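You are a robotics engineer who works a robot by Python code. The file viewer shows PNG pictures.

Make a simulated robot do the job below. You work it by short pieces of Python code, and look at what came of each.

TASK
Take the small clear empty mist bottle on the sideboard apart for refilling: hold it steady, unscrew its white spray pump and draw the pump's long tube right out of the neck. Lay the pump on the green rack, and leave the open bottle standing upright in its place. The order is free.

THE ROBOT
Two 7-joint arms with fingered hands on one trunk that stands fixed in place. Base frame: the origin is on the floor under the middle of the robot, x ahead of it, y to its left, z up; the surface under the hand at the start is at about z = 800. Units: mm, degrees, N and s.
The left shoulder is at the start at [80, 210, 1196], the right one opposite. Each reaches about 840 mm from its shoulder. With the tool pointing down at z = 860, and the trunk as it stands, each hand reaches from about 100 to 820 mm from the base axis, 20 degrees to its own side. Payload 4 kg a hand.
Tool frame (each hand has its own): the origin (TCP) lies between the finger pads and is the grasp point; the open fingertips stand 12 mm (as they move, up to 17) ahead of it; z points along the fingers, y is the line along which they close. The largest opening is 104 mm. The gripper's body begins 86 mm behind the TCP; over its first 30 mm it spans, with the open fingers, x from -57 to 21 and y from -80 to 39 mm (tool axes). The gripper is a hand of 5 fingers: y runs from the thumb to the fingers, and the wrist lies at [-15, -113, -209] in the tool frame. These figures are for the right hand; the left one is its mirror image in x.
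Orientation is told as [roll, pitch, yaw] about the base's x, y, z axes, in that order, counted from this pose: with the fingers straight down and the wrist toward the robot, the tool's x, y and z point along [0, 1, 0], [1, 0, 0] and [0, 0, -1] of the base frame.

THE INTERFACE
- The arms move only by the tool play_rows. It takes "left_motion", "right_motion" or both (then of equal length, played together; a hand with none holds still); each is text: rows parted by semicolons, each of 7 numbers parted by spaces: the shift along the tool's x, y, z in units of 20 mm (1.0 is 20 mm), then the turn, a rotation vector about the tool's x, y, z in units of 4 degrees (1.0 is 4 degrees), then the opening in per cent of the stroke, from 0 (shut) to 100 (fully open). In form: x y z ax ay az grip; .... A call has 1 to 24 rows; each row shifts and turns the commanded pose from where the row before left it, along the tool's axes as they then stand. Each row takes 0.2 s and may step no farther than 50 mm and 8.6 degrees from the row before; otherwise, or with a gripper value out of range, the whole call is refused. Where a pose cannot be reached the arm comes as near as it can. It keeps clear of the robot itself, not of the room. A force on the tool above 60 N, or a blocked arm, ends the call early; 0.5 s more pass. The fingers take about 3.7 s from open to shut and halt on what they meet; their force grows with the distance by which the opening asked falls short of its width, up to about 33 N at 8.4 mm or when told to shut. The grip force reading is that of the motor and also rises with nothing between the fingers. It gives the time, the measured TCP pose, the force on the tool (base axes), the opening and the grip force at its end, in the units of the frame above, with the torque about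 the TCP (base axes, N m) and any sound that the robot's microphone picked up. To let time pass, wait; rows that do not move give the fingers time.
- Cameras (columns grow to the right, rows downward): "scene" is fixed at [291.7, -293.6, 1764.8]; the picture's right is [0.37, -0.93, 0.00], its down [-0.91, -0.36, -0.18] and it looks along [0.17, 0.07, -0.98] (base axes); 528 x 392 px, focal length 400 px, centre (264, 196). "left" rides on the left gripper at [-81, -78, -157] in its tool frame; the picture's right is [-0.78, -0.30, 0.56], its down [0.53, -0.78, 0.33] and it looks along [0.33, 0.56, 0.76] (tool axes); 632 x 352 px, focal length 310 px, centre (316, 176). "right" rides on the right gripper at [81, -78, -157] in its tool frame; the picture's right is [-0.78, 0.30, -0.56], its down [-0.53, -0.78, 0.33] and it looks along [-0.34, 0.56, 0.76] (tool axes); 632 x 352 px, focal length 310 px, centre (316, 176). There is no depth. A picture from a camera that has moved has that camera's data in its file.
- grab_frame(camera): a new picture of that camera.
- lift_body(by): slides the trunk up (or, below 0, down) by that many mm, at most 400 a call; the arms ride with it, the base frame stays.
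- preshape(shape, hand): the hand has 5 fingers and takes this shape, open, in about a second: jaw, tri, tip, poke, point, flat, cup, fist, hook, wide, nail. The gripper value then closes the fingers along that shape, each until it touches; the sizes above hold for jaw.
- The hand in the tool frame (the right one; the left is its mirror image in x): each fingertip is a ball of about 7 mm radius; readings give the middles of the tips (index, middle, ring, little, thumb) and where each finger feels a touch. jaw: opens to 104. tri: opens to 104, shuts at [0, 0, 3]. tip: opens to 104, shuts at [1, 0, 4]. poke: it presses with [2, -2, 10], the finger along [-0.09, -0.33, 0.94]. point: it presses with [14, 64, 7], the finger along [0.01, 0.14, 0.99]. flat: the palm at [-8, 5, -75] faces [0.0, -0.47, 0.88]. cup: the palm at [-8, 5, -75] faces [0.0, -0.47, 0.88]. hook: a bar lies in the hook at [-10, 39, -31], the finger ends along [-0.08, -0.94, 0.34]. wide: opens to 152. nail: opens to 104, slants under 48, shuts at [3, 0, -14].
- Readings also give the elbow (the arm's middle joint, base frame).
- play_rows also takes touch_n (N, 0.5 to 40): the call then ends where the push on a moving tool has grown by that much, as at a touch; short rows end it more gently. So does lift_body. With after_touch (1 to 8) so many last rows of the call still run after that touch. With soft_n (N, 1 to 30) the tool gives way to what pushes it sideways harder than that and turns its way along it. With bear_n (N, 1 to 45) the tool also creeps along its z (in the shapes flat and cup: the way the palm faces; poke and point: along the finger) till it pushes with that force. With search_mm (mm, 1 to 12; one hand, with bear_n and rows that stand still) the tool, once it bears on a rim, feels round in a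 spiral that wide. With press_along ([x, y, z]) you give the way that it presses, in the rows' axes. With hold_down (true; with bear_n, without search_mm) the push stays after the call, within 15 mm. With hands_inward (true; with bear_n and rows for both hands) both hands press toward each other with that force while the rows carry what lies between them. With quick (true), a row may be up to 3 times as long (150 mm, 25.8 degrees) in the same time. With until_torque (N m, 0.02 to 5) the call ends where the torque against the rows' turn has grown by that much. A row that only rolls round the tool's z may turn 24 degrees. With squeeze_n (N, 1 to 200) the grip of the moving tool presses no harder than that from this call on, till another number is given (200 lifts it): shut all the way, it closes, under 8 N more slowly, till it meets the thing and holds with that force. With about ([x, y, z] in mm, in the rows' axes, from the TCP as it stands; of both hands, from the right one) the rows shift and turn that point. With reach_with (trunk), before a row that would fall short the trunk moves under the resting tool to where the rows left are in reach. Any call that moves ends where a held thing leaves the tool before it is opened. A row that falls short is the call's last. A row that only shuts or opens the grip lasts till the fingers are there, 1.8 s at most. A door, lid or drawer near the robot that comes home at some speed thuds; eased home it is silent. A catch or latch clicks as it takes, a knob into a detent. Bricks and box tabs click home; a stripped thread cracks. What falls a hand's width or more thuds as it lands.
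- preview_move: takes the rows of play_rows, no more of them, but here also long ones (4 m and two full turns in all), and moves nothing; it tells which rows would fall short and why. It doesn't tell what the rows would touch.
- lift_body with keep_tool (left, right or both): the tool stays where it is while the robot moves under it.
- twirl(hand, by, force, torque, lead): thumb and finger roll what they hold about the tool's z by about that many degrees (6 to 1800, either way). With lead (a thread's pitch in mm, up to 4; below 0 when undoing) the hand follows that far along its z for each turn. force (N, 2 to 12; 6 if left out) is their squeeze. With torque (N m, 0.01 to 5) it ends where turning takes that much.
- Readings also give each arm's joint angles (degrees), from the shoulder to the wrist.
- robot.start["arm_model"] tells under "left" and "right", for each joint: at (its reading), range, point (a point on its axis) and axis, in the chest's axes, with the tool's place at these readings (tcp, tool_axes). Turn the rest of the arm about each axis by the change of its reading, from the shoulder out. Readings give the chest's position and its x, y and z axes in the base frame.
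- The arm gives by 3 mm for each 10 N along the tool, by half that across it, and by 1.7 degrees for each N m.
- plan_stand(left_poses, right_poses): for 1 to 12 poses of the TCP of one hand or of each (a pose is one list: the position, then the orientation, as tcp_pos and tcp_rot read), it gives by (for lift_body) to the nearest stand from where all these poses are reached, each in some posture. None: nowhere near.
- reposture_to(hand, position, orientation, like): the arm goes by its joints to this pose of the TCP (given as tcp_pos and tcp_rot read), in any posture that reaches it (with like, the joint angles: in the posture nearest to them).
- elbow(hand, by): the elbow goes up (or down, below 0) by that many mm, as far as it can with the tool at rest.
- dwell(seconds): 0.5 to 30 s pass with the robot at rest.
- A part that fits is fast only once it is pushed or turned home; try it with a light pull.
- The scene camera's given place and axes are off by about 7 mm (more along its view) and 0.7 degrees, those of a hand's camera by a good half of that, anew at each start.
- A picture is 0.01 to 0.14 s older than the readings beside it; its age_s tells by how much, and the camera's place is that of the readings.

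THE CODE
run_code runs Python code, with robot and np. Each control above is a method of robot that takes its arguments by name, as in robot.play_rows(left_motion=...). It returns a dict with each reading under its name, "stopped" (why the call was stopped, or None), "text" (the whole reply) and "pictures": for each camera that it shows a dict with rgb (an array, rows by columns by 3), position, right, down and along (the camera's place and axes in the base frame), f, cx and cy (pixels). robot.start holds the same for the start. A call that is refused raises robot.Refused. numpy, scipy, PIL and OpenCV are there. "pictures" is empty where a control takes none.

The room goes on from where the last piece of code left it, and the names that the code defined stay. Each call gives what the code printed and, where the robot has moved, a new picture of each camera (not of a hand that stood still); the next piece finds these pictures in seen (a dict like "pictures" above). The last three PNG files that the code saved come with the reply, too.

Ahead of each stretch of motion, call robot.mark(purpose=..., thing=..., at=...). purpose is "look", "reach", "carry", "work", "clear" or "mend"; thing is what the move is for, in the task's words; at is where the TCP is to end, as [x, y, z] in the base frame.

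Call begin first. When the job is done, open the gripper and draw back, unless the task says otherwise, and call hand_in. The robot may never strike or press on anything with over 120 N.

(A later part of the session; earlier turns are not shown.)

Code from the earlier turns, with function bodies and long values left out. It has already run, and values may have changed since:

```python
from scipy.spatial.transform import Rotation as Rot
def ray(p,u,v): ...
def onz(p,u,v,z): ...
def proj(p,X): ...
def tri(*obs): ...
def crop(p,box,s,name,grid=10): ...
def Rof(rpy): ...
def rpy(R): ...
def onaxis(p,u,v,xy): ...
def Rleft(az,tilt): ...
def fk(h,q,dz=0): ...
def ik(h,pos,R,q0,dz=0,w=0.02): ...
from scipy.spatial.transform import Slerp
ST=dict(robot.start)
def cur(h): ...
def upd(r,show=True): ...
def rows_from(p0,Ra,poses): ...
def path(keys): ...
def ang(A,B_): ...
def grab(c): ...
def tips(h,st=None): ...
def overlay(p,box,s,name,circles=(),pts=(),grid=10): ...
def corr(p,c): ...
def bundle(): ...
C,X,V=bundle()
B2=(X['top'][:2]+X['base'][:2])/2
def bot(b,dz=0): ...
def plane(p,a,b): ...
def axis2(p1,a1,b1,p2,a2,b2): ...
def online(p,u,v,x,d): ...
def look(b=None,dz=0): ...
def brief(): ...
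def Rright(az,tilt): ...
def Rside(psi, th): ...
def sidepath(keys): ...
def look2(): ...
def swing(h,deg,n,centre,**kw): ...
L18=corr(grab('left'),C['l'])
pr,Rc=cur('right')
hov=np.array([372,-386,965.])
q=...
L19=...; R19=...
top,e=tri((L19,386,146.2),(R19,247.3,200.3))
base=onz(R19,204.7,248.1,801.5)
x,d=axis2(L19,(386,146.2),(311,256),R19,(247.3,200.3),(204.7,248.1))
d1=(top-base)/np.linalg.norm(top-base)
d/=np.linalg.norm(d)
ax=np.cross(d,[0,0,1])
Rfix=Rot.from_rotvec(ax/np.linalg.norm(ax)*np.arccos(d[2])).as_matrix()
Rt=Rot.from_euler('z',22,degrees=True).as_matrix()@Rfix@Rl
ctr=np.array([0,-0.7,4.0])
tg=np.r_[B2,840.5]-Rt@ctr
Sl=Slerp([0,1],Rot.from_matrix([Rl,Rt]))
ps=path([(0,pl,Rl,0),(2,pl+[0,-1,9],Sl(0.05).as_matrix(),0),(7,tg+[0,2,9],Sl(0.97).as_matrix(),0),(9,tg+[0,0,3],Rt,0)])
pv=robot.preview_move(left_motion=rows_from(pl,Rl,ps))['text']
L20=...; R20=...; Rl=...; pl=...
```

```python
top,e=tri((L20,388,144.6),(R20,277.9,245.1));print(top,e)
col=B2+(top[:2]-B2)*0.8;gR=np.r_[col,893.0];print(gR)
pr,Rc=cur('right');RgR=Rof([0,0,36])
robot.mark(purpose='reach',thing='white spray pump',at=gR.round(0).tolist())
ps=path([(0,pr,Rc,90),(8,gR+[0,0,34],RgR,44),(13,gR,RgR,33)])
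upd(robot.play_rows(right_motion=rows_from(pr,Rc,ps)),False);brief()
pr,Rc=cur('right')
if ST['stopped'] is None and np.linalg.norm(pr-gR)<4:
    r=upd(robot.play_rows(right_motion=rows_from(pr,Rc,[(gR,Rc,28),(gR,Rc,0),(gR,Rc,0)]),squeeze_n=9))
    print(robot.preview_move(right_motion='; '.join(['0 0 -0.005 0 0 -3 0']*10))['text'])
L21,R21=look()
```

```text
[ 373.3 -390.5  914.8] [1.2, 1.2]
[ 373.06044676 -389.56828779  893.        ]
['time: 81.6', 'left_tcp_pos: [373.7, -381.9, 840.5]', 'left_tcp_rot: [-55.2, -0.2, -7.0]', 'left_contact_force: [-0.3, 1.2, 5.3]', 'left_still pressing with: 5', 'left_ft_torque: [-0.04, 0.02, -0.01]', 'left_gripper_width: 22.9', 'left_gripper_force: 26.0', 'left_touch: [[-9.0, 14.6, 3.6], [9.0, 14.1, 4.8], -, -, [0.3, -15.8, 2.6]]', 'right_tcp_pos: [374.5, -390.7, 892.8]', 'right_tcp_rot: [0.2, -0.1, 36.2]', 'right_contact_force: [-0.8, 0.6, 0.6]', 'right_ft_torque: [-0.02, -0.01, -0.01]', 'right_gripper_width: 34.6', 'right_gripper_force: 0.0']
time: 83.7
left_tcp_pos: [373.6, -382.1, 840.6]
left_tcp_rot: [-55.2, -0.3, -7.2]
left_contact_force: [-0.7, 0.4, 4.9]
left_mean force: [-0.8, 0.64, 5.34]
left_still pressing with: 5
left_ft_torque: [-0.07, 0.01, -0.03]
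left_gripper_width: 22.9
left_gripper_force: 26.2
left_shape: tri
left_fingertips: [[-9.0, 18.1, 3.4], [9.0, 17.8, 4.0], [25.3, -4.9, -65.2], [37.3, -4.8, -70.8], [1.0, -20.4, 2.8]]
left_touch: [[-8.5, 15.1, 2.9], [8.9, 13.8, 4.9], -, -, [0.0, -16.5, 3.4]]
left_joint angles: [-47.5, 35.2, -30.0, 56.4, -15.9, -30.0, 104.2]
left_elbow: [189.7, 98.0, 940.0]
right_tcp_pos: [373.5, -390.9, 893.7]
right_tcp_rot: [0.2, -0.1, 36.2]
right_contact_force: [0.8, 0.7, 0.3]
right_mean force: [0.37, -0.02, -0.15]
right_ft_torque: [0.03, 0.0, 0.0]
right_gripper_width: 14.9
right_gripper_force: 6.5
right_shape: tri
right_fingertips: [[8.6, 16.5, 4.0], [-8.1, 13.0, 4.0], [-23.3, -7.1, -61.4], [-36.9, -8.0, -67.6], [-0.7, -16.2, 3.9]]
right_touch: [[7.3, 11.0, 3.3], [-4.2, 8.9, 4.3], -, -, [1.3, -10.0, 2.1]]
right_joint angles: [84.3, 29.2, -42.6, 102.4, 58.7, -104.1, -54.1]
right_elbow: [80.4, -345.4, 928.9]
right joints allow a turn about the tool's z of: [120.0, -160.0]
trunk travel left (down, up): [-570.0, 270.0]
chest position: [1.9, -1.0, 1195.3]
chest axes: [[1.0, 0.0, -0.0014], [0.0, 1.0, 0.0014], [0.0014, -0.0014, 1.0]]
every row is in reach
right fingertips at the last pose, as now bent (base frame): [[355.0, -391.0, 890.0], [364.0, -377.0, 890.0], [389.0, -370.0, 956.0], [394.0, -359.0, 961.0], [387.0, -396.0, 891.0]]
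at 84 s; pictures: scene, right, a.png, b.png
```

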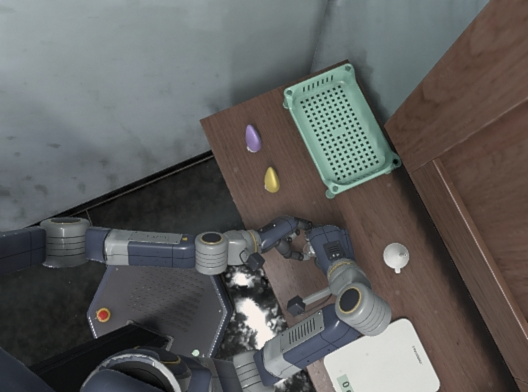

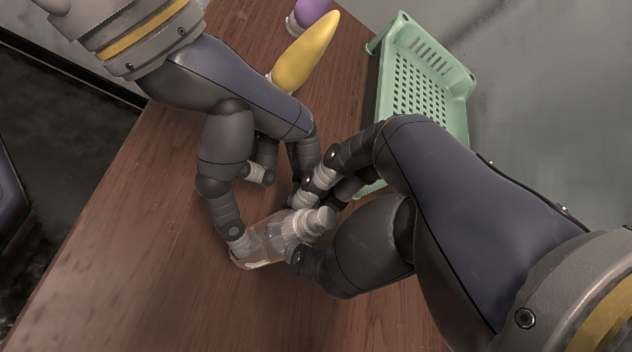

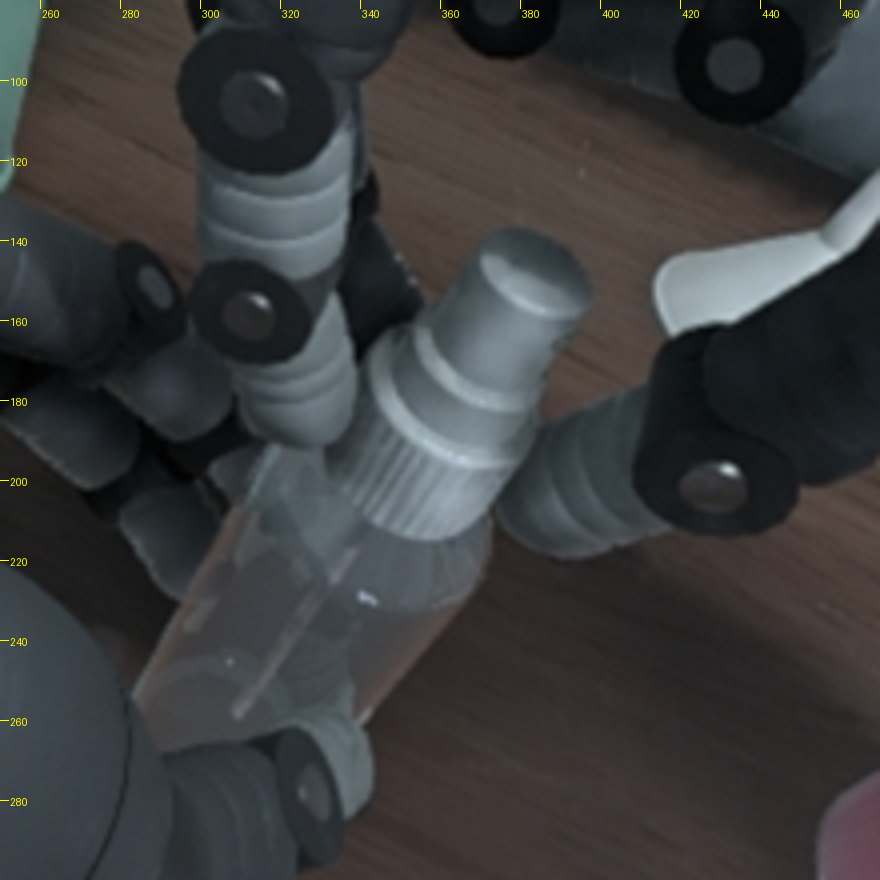

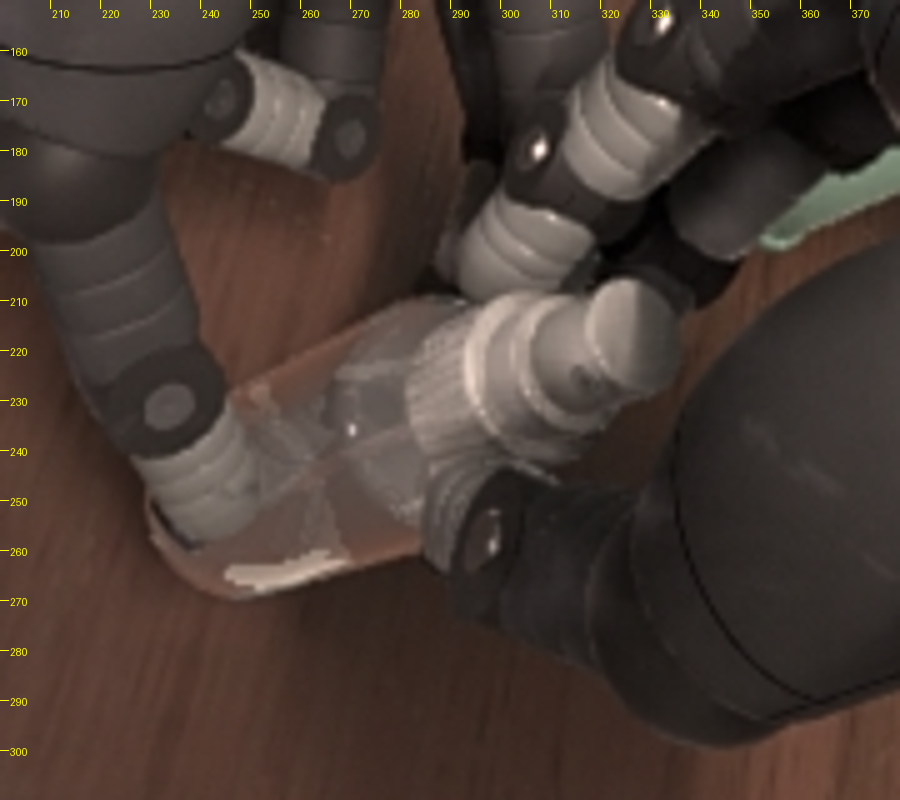

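```python
robot.mark(purpose='work',thing='white spray pump',at=[372,-389,894])
m='0.09 0.02 -0.005 0 0 -1.5 0; '+'; '.join(['0 0 -0.005 0 0 -3 0']*9)+'; 0 0 -0.003 0 0 -1.5 0'
r=upd(robot.play_rows(right_motion=m,until_torque=0.15))
L22,R22=look()
```

```text
time: 86.3
left_tcp_pos: [373.3, -384.7, 841.7]
left_tcp_rot: [-55.2, -0.3, -7.2]
left_contact_force: [-0.2, -0.2, 5.4]
left_still pressing with: 5
left_ft_torque: [-0.07, -0.02, 0.0]
left_gripper_width: 22.9
left_gripper_force: 25.8
left_shape: tri
left_fingertips: [[-9.0, 18.1, 3.4], [9.0, 17.8, 4.0], [25.3, -4.9, -65.2], [37.3, -4.8, -70.8], [-0.3, -20.9, 2.3]]
left_touch: [[-9.4, 15.0, 3.0], [8.1, 14.8, 5.3], -, -, [-0.7, -16.2, 3.0]]
left_joint angles: [-47.7, 35.2, -29.9, 56.3, -16.3, -29.9, 104.6]
left_elbow: [197.1, 98.6, 941.1]
right_tcp_pos: [371.9, -388.8, 893.9]
right_tcp_rot: [0.0, -0.4, 156.2]
right_contact_force: [0.1, 1.4, 0.3]
right_ft_torque: [0.0, -0.04, -0.04]
right_gripper_width: 17.3
right_gripper_force: 6.1
right_shape: tri
right_fingertips: [[8.4, 16.1, 4.1], [-9.3, 12.3, 3.9], [-25.4, -3.5, -65.1], [-37.1, -4.8, -70.2], [0.7, -15.6, 2.4]]
right_touch: [[5.9, 11.2, 3.8], [-4.2, 8.9, 4.6], -, -, [0.7, -11.2, 3.1]]
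right_joint angles: [63.4, 84.6, -102.1, 72.1, 108.8, -108.2, -145.8]
right_elbow: [196.0, -487.9, 1172.2]
right joints allow a turn about the tool's z of: [140.0, -40.0]
trunk travel left (down, up): [-570.0, 270.0]
chest position: [1.7, -0.9, 1196.1]
chest axes: [[1.0, -0.0001, -0.002], [0.0001, 1.0, 0.0017], [0.002, -0.0017, 1.0]]
at 86 s; pictures: scene, right, a.png, b.png
```

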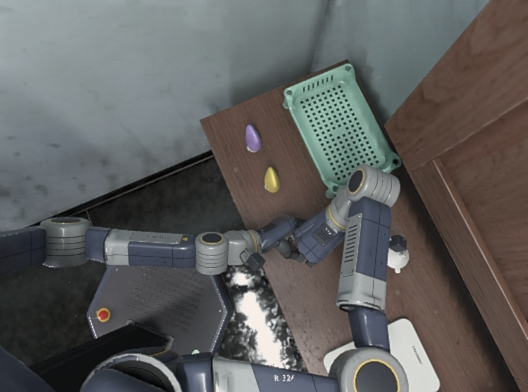

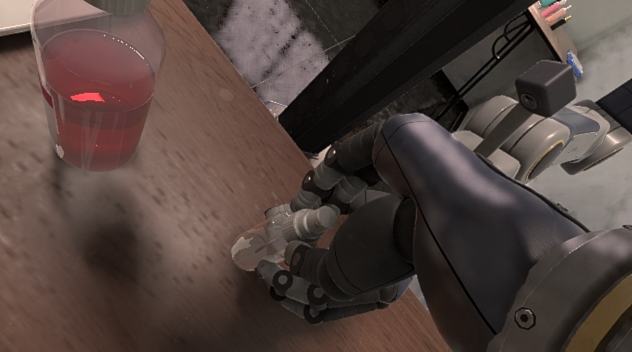

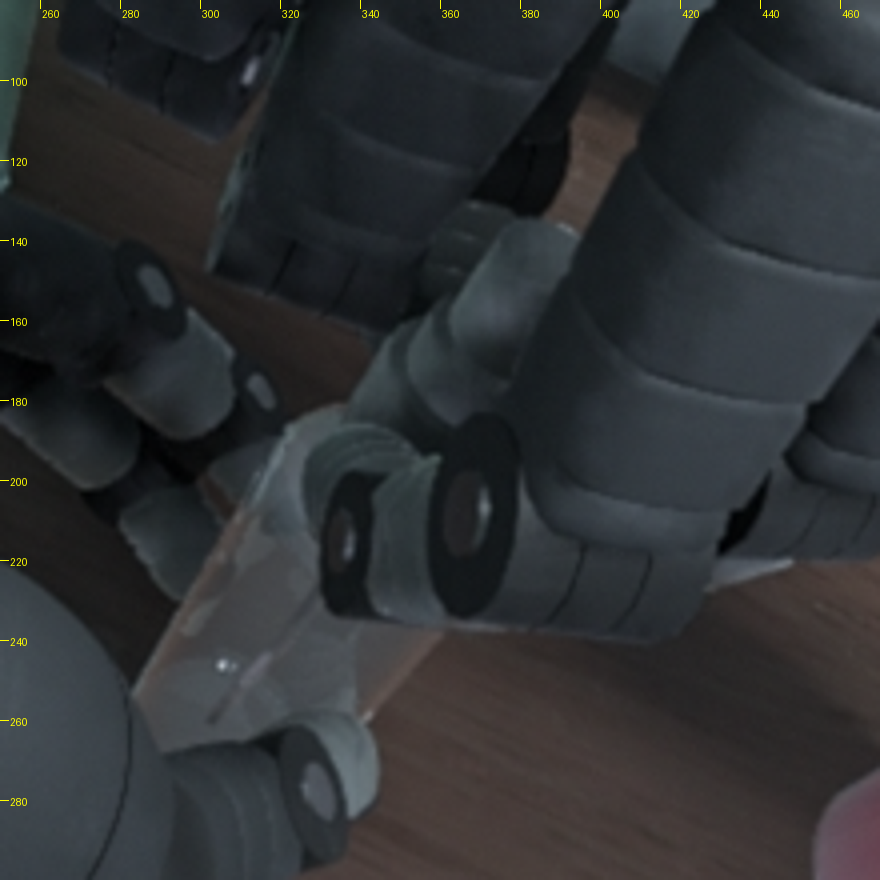

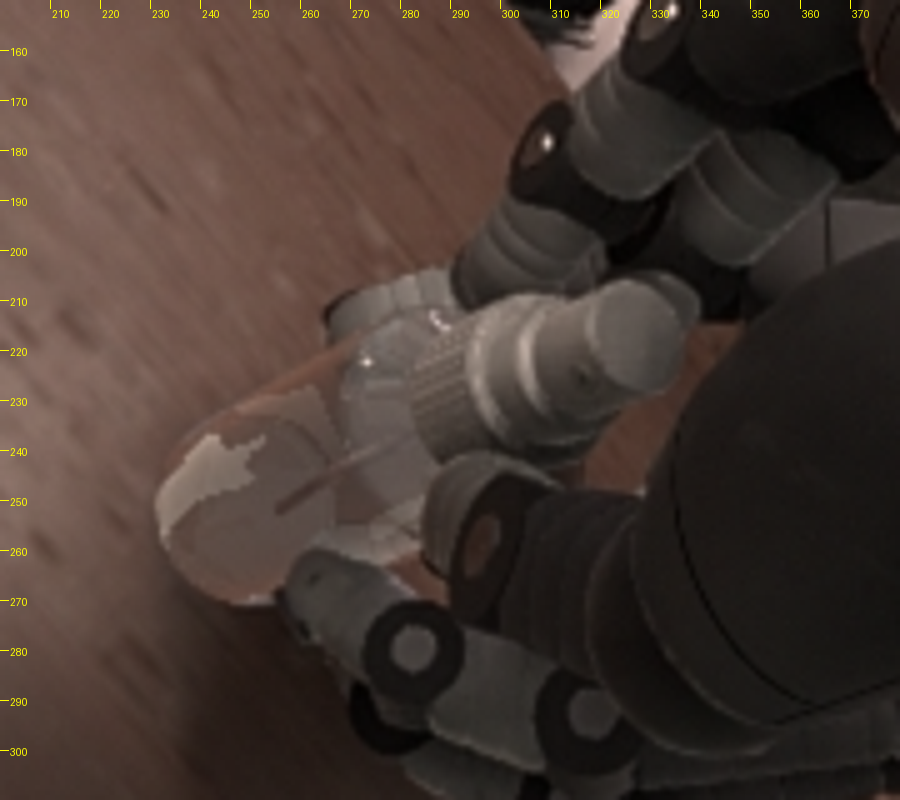

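```python
LS=[]
def short(): print(ST['time'],'R',ST['right_tcp_pos'],ST['right_tcp_rot'],'F',ST['right_contact_force'],'w',ST['right_gripper_width'],ST['right_gripper_force'],'T',ST['right_ft_torque'][2],'LF',ST['left_contact_force'],[l for l in ST['text'].split('\n') if 'right_touch' in l or 'sound' in l or 'mean' in l],ST['stopped'])
def regrip():
    m='0 0 0 0 0 0 34; '+'; '.join(f'0 0 0 0 0 {a/4} 34' for a in(10,20,20,20,20,20,10))
    upd(robot.play_rows(right_motion=m),False);short();print(ST['right_joint angles'])
    LS.append(corr(grab('left'),C['l']))
    if ST['stopped']: return False
    upd(robot.play_rows(right_motion='0 0 0 0 0 0 0'),False);short()
    return ST['stopped'] is None and 11<ST['right_gripper_width']<23
def stroke(rise=1.1):
    m='; '.join(f'0 0 {-rise/20*a/120:.4f} 0 0 {-a/4} 0' for a in[6]+[12]*9+[6])
    upd(robot.play_rows(right_motion=m,until_torque=0.15),False);short()
    return ST['stopped'] is None
if regrip(): stroke()
L23,R23=look();crop(LS[-1],(280,110,430,280),6,'c.png')
```

```text
89.4 R [372.5, -387.4, 894.3] [0.2, -0.1, 35.9] F [-0.1, -0.2, 0.6] w 36.2 0.1 T -0.01 LF [-1.2, 0.8, 4.3] [] None
[100.9, 89.7, -109.6, 103.2, 114.2, -42.3, -49.5]
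91.1 R [372.1, -387.6, 894.6] [0.1, -0.2, 36.1] F [-0.2, 0.7, 1.1] w 15.5 6.8 T 0.01 LF [-0.3, 0.2, 4.4] ['left_mean force: [-0.23, -0.01, 4.55]', 'right_mean force: [0.44, 0.2, 0.34]', 'right_touch: [[5.4, 9.7, 3.8], [-6.5, 8.4, 4.2], -, -, [0.0, -11.2, 2.9]]'] None
93.8 R [372.3, -388.6, 896.3] [-0.1, 0.2, 156.1] F [-1.2, 1.6, -0.3] w 12.8 6.1 T -0.02 LF [1.3, -1.3, 4.6] ['right_touch: [[6.3, 10.3, 4.0], [-5.3, 8.9, 4.4], -, -, [0.0, -11.9, 3.1]]'] None
at 94 s; pictures: scene, right, a.png, b.png, c.png
```

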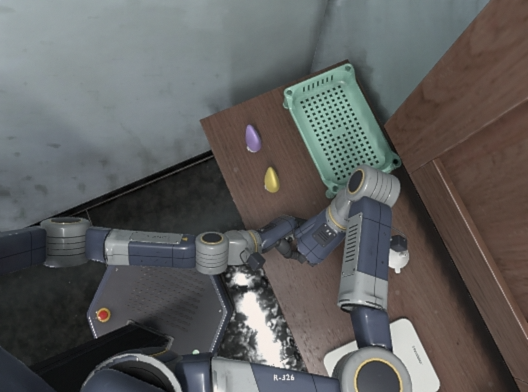

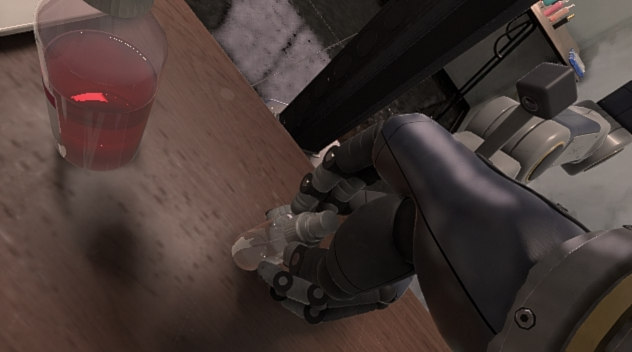

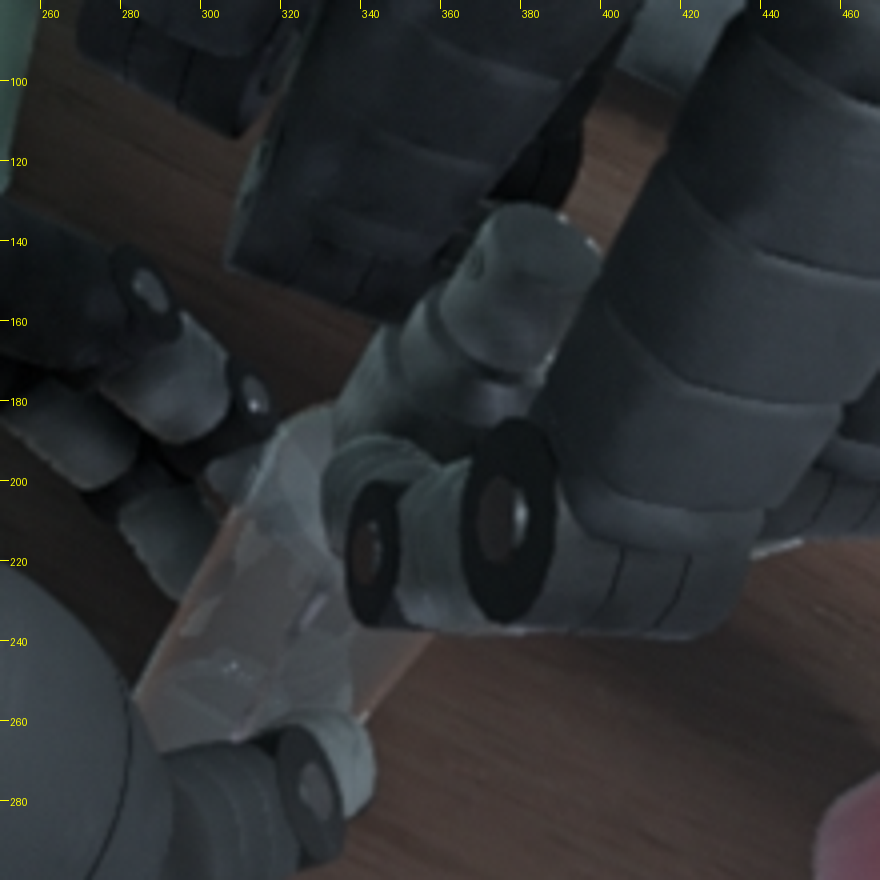

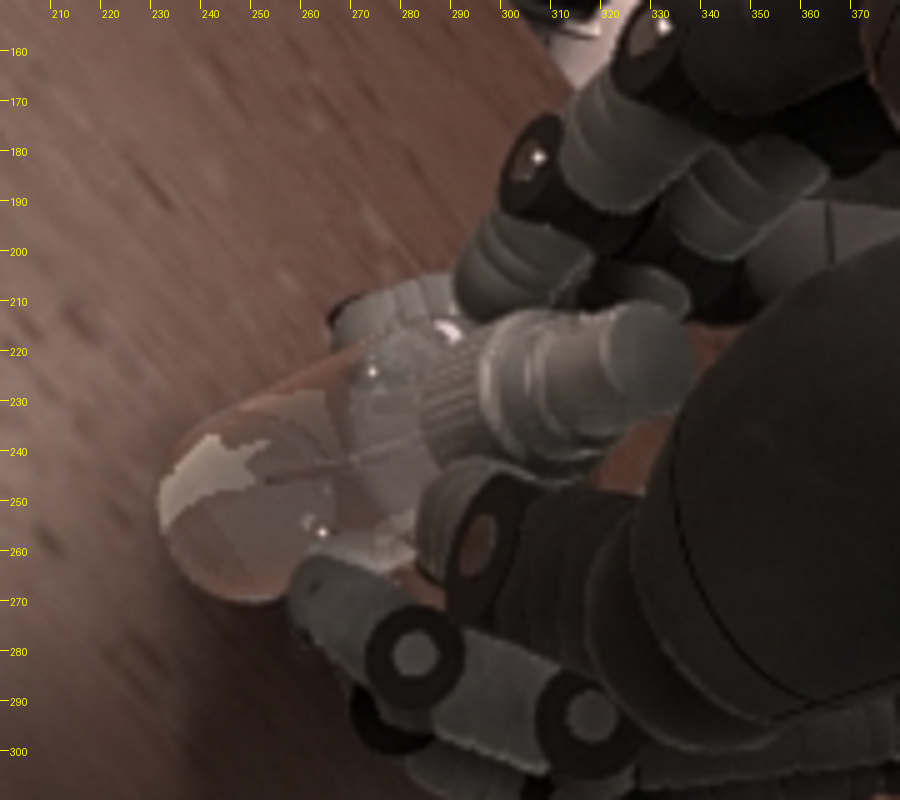

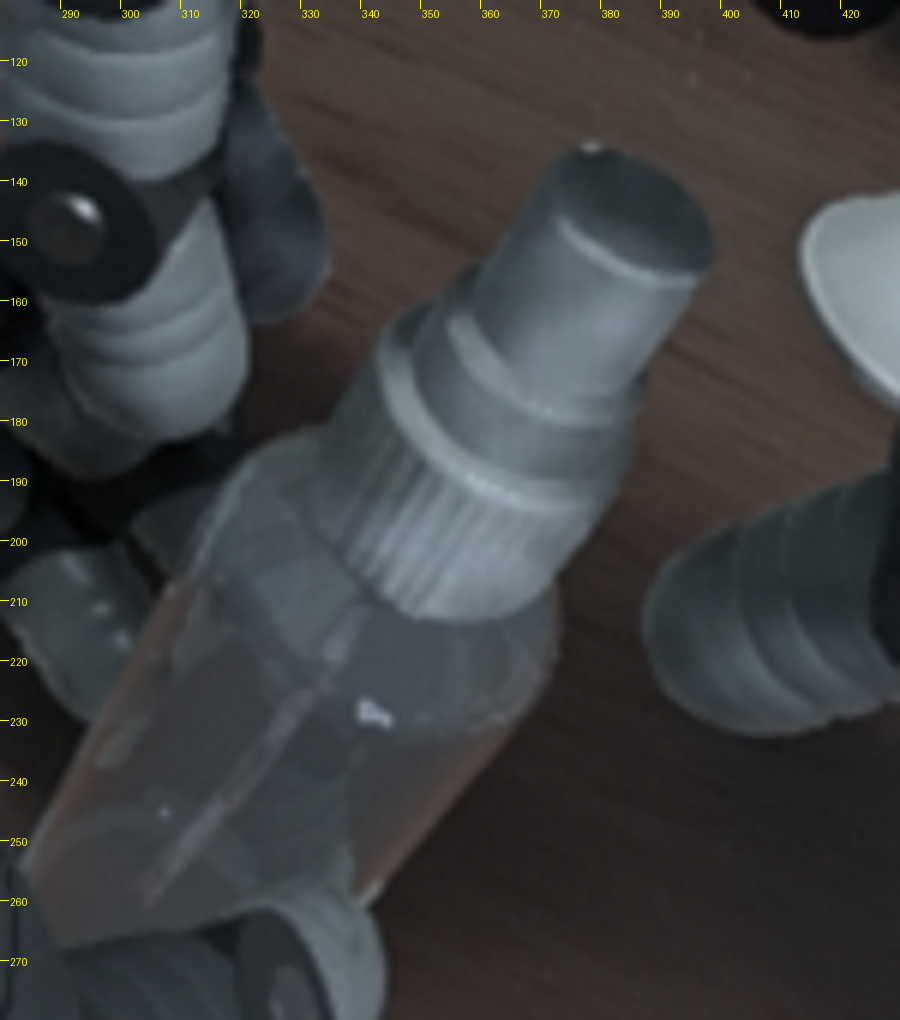

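```python
def regrip(drop=0):
    m=f'0 0 {drop/20:.4f} 0 0 0 34; '+'; '.join(f'0 0 0 0 0 {a/4} 34' for a in(10,20,20,20,20,20,10))
    upd(robot.play_rows(right_motion=m),False);short()
    LS.append(corr(grab('left'),C['l']))
    if ST['stopped']: return False
    upd(robot.play_rows(right_motion='0 0 0 0 0 0 0'),False);short()
    return ST['stopped'] is None and 11<ST['right_gripper_width']<23
def stroke(rise=1.1,pull=2.2):
    m='; '.join(f'0 0 {-rise/20*a/120:.4f} 0 0 {-a/4} 0' for a in[6]+[12]*9+[6])+f'; 0 0 {-pull/20:.4f} 0 0 0 0; 0 0 0 0 0 0 0; 0 0 0 0 0 0 0'
    upd(robot.play_rows(right_motion=m,until_torque=0.15),False);short()
    return ST['stopped'] is None
if regrip(): stroke()
L24,R24=look();crop(LS[-1],(280,110,430,280),6,'c.png')
```

```text
96.8 R [369.6, -387.7, 895.6] [0.2, 0.0, 35.8] F [-0.1, -0.2, -0.1] w 35.2 0.1 T 0.02 LF [-0.1, 0.3, 4.7] [] None
98.5 R [370.1, -387.5, 895.7] [0.2, -0.1, 36.1] F [-0.1, 0.2, 0.3] w 15.4 7.1 T 0.01 LF [-0.2, 0.0, 4.5] ['left_mean force: [-0.37, -0.37, 4.87]', 'right_mean force: [0.35, 0.18, 0.23]', 'right_touch: [[6.1, 9.7, 4.2], [-6.9, 11.1, 4.6], -, -, [1.5, -10.5, 2.5]]'] None
101.4 R [372.1, -385.8, 897.0] [-0.3, 0.0, 156.2] F [-0.1, -0.9, -4.2] w 15.9 8.8 T -0.04 LF [-0.6, 1.7, 5.5] ['left_mean force: [-1.22, 1.21, 5.08]', 'right_mean force: [1.11, -0.95, -3.36]', 'right_touch: [[6.0, 8.7, 3.9], [-6.5, 10.3, 4.4], -, -, [-0.4, -10.8, 3.0]]'] None
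at 101 s; pictures: scene, a.png, b.png, c.png
```

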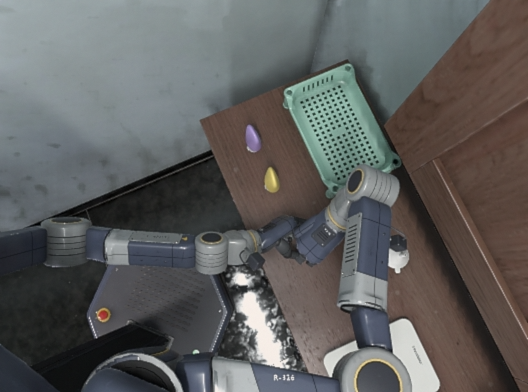

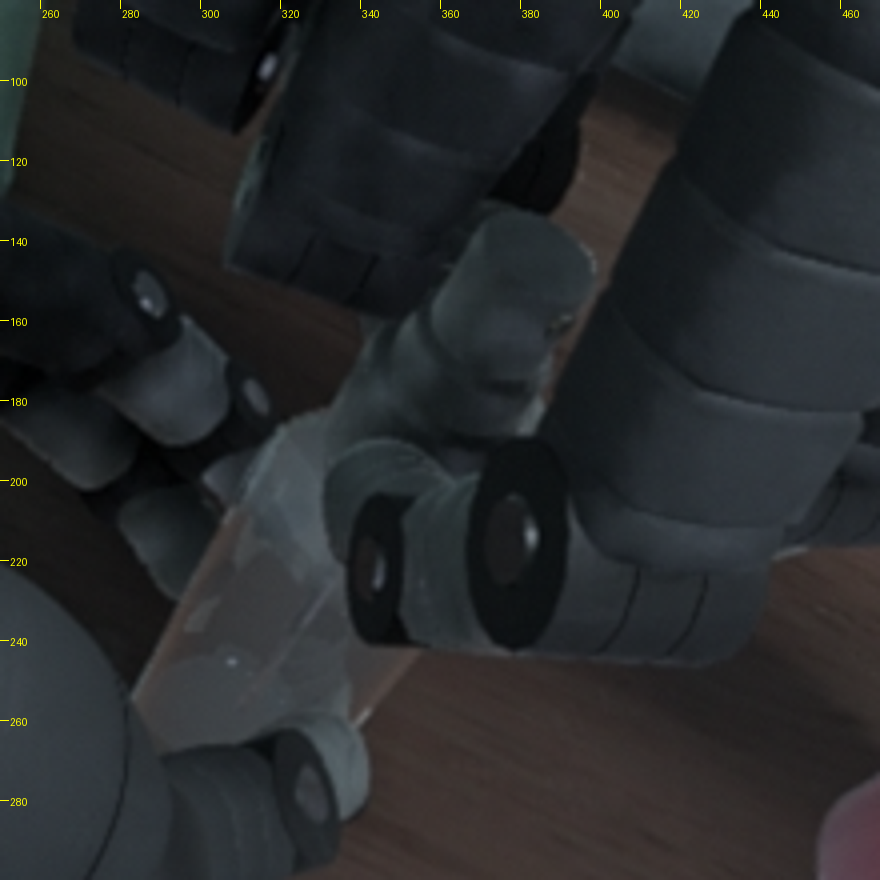

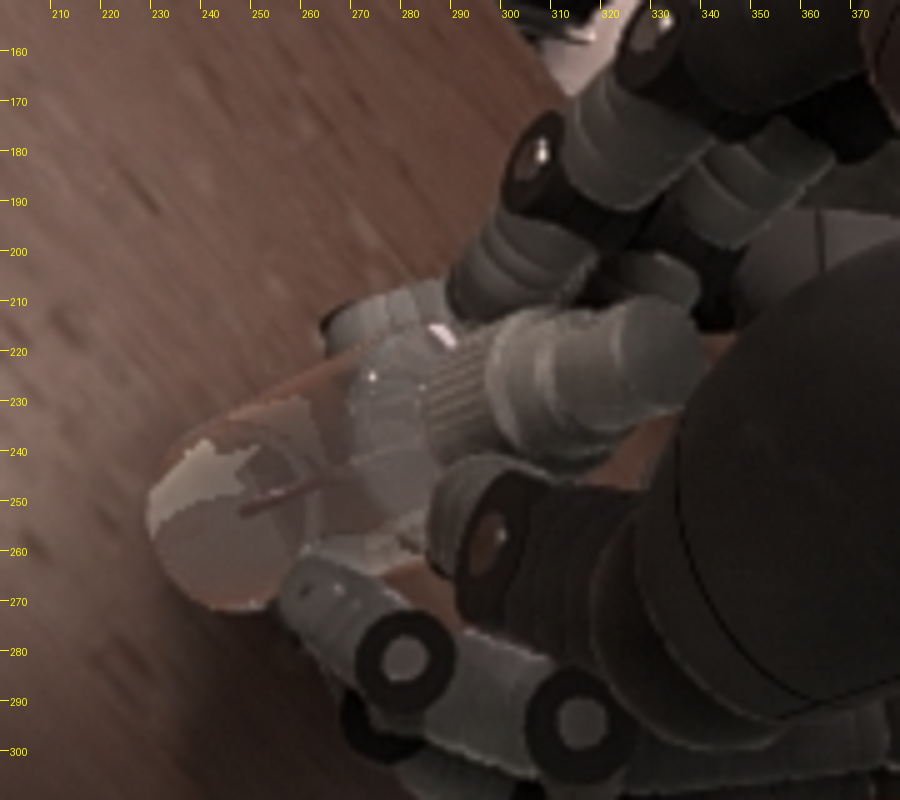

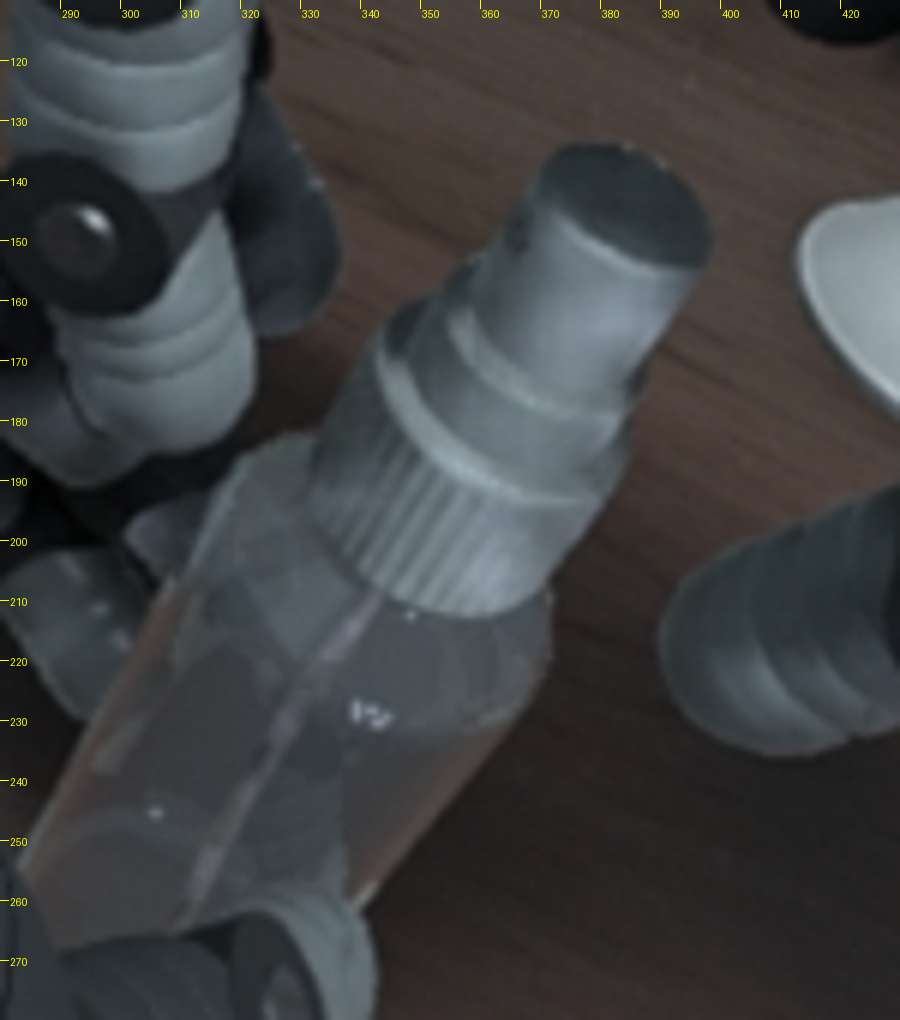

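```python
for k in range(2):
    if not(regrip(2.2) and stroke(1.0)): break
    if ST['right_mean force'][2]>-1.5: print('free?');break
L25,R25=look();crop(LS[-1],(280,110,430,280),6,'c.png');print(ST['left_touch'] if 'left_touch' in ST else '',ST['left_tcp_pos'])
```

```text
103.4 R [371.6, -388.4, 896.0] [0.4, -0.4, 35.8] F [-0.1, 0.2, -0.7] w 34.7 0.0 T 0.02 LF [1.5, -0.2, 4.4] [] None
105.1 R [371.8, -388.3, 895.5] [0.2, -0.3, 36.0] F [-0.3, 0.5, 0.4] w 17.2 6.6 T 0.0 LF [-0.5, -0.6, 5.0] ['left_mean force: [-0.25, 0.24, 5.06]', 'right_mean force: [0.31, 0.06, 0.03]', 'right_touch: [[6.3, 10.1, 3.2], [-6.3, 10.0, 3.8], -, -, [0.1, -9.7, 3.2]]'] None
108.0 R [373.0, -387.2, 898.2] [0.0, 0.0, 156.1] F [0.5, -1.0, -4.8] w 15.7 8.7 T -0.01 LF [-1.0, 1.6, 4.3] ['left_mean force: [-0.77, 0.69, 5.12]', 'right_mean force: [1.1, -0.76, -4.65]', 'right_touch: [[6.3, 10.1, 4.2], [-5.8, 9.9, 4.4], -, -, [-1.3, -9.8, 2.5]]'] None
110.0 R [372.2, -386.8, 897.4] [0.1, -0.1, 36.0] F [-0.3, 0.2, -0.1] w 34.9 0.0 T 0.01 LF [-0.4, -0.4, 4.5] [] None
111.5 R [371.8, -386.7, 897.3] [0.1, -0.2, 36.0] F [0.2, 1.1, 0.0] w 14.2 5.8 T -0.01 LF [0.6, 0.0, 5.7] ['left_mean force: [-0.06, 0.1, 4.78]', 'right_mean force: [0.19, 0.3, 0.13]', 'right_touch: [[4.9, 9.2, 3.7], [-5.6, 9.7, 5.6], -, -, [-0.3, -11.0, 3.1]]'] None
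114.5 R [371.4, -388.3, 900.0] [-0.1, -0.3, 156.0] F [0.2, 0.1, -0.1] w 12.9 6.4 T 0.02 LF [-0.4, -0.7, 5.1] ['left_mean force: [0.03, 0.22, 4.27]', 'right_mean force: [0.17, 0.13, -0.14]', 'right_touch: [[6.2, 9.3, 4.4], [-6.1, 10.7, 3.7], -, -, [-1.0, -11.1, 3.6]]'] None
free?
[[-9.1, 15.1, 2.9], [7.3, 14.7, 5.2], None, None, [0.1, -15.9, 2.6]] [373.1, -382.1, 841.2]
at 115 s; pictures: scene, right, a.png, b.png, c.png
```

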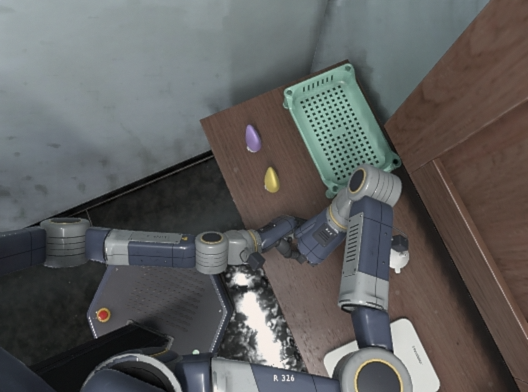

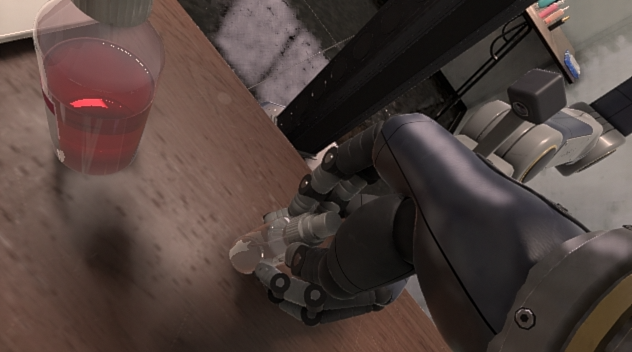

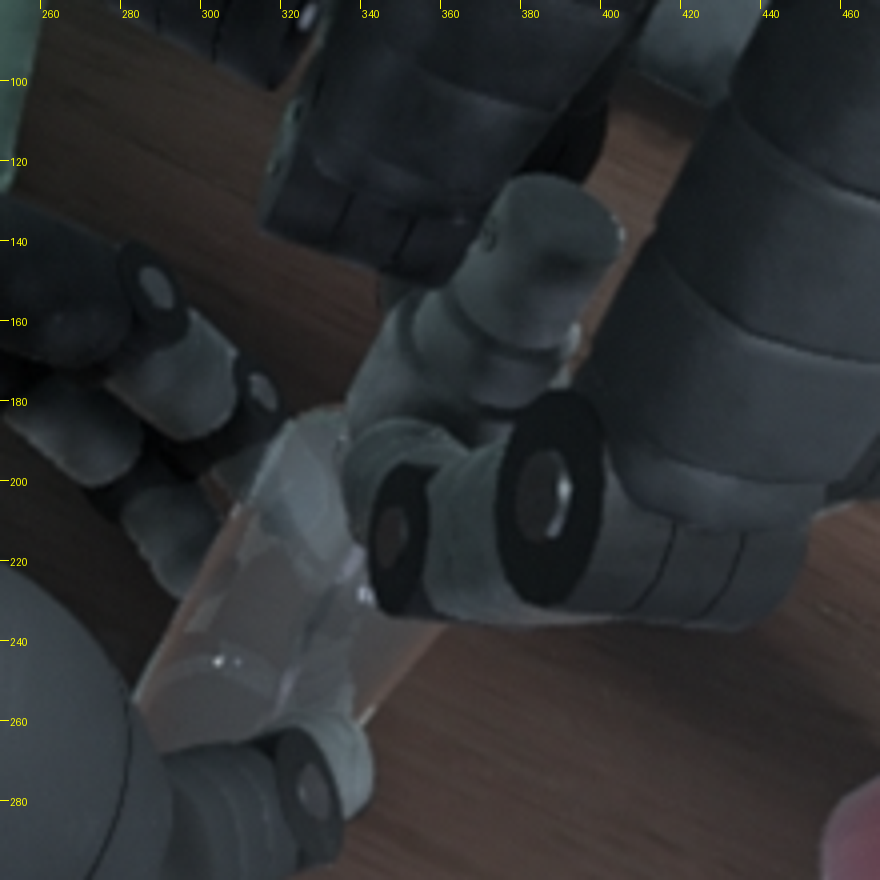

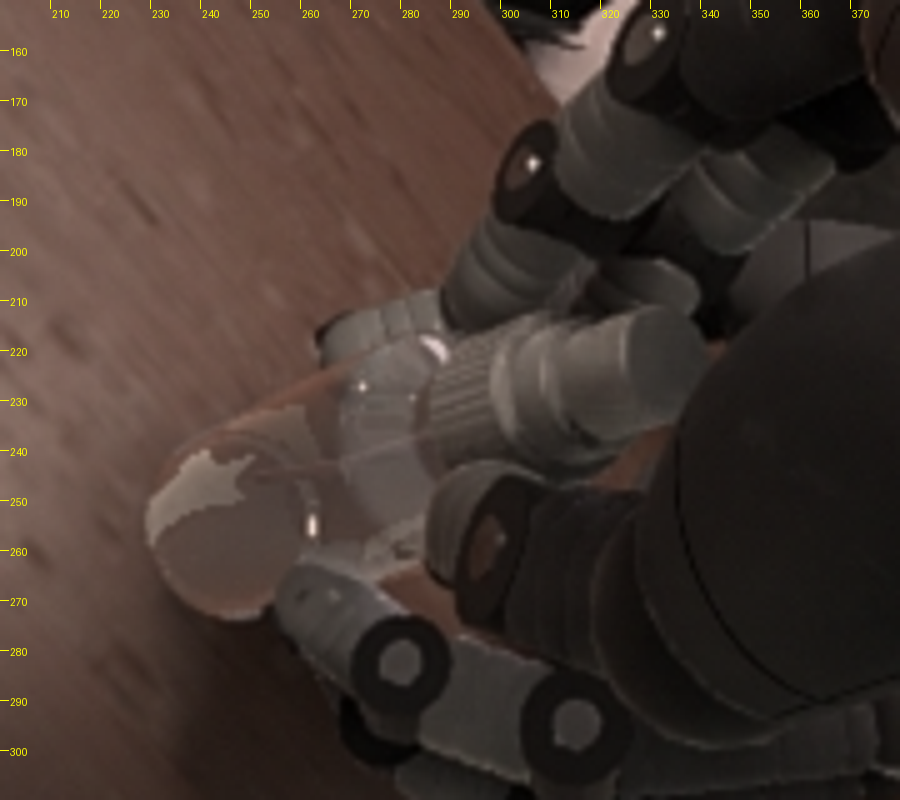

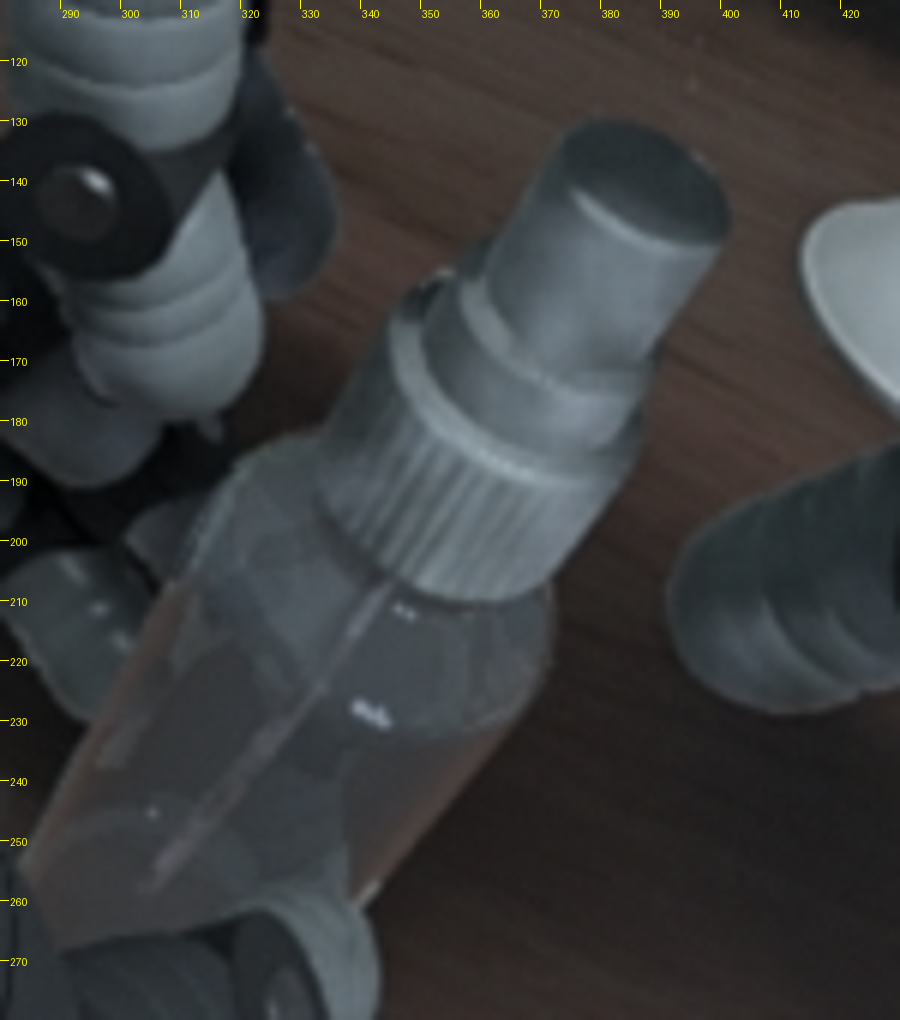

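```python
robot.mark(purpose='work',thing="pump's long tube",at=[372,-388,1003])
upd(robot.play_rows(right_motion='; '.join(['0 0 -0.25 0 0 0 0']*5),touch_n=4),False);short()
if ST['stopped'] is None and abs(ST['right_contact_force'][2])<2:
    r=upd(robot.play_rows(right_motion='; '.join(['0 0 -0.325 0 0 2.1 0']*12)))
L26,R26=corr(grab('left'),C['l']),corr(grab('right'),C['r'])
crop(L26,(200,0,632,320),3,'a.png',20);crop(R26,(180,150,380,310),6,'b.png')
```

```text
116.0 R [371.5, -387.3, 925.0] [-0.1, -0.3, 155.9] F [-0.6, -0.7, -0.4] w 12.9 6.5 T -0.01 LF [-0.1, -0.2, 4.1] ['right_touch: [[5.8, 9.3, 4.4], [-5.8, 10.5, 4.1], -, -, [-1.2, -11.8, 2.1]]'] None
time: 118.9
left_tcp_pos: [372.6, -381.9, 840.8]
left_tcp_rot: [-55.2, -0.4, -7.1]
left_contact_force: [1.0, 0.7, 4.4]
left_still pressing with: 5
left_ft_torque: [-0.08, -0.03, 0.0]
left_gripper_width: 22.4
left_gripper_force: 26.2
left_shape: tri
left_fingertips: [[-9.6, 19.0, 3.9], [8.9, 18.3, 3.5], [25.3, -4.9, -65.2], [37.3, -4.8, -70.8], [-0.2, -20.4, 2.4]]
left_touch: [[-9.4, 15.3, 3.0], [8.4, 14.4, 5.0], -, -, [-1.1, -16.0, 2.5]]
left_joint angles: [-47.6, 35.0, -29.7, 56.4, -16.0, -29.8, 104.1]
left_elbow: [195.2, 100.2, 939.0]
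right_tcp_pos: [373.2, -388.1, 1004.8]
right_tcp_rot: [0.3, -0.1, 55.2]
right_contact_force: [0.6, -0.4, 0.6]
right_ft_torque: [-0.03, 0.01, 0.02]
right_gripper_width: 14.8
right_gripper_force: 6.3
right_shape: tri
right_fingertips: [[8.4, 12.5, 4.0], [-8.5, 14.2, 4.2], [-24.8, -3.3, -65.4], [-37.1, -5.0, -70.9], [-0.4, -16.2, 2.4]]
right_touch: [[4.6, 8.3, 4.2], [-5.3, 8.9, 4.6], -, -, [-1.5, -12.0, 3.2]]
right_joint angles: [97.3, 102.7, -97.4, 96.9, 136.4, -63.9, -68.0]
right_elbow: [24.9, -498.2, 1264.9]
right joints allow a turn about the tool's z of: [0.0, -100.0]
trunk travel left (down, up): [-570.0, 270.0]
chest position: [1.9, -2.0, 1195.6]
chest axes: [[1.0, 0.0, -0.001], [0.0, 1.0, 0.0018], [0.001, -0.0018, 1.0]]
at 119 s; pictures: scene, right, a.png, b.png
```

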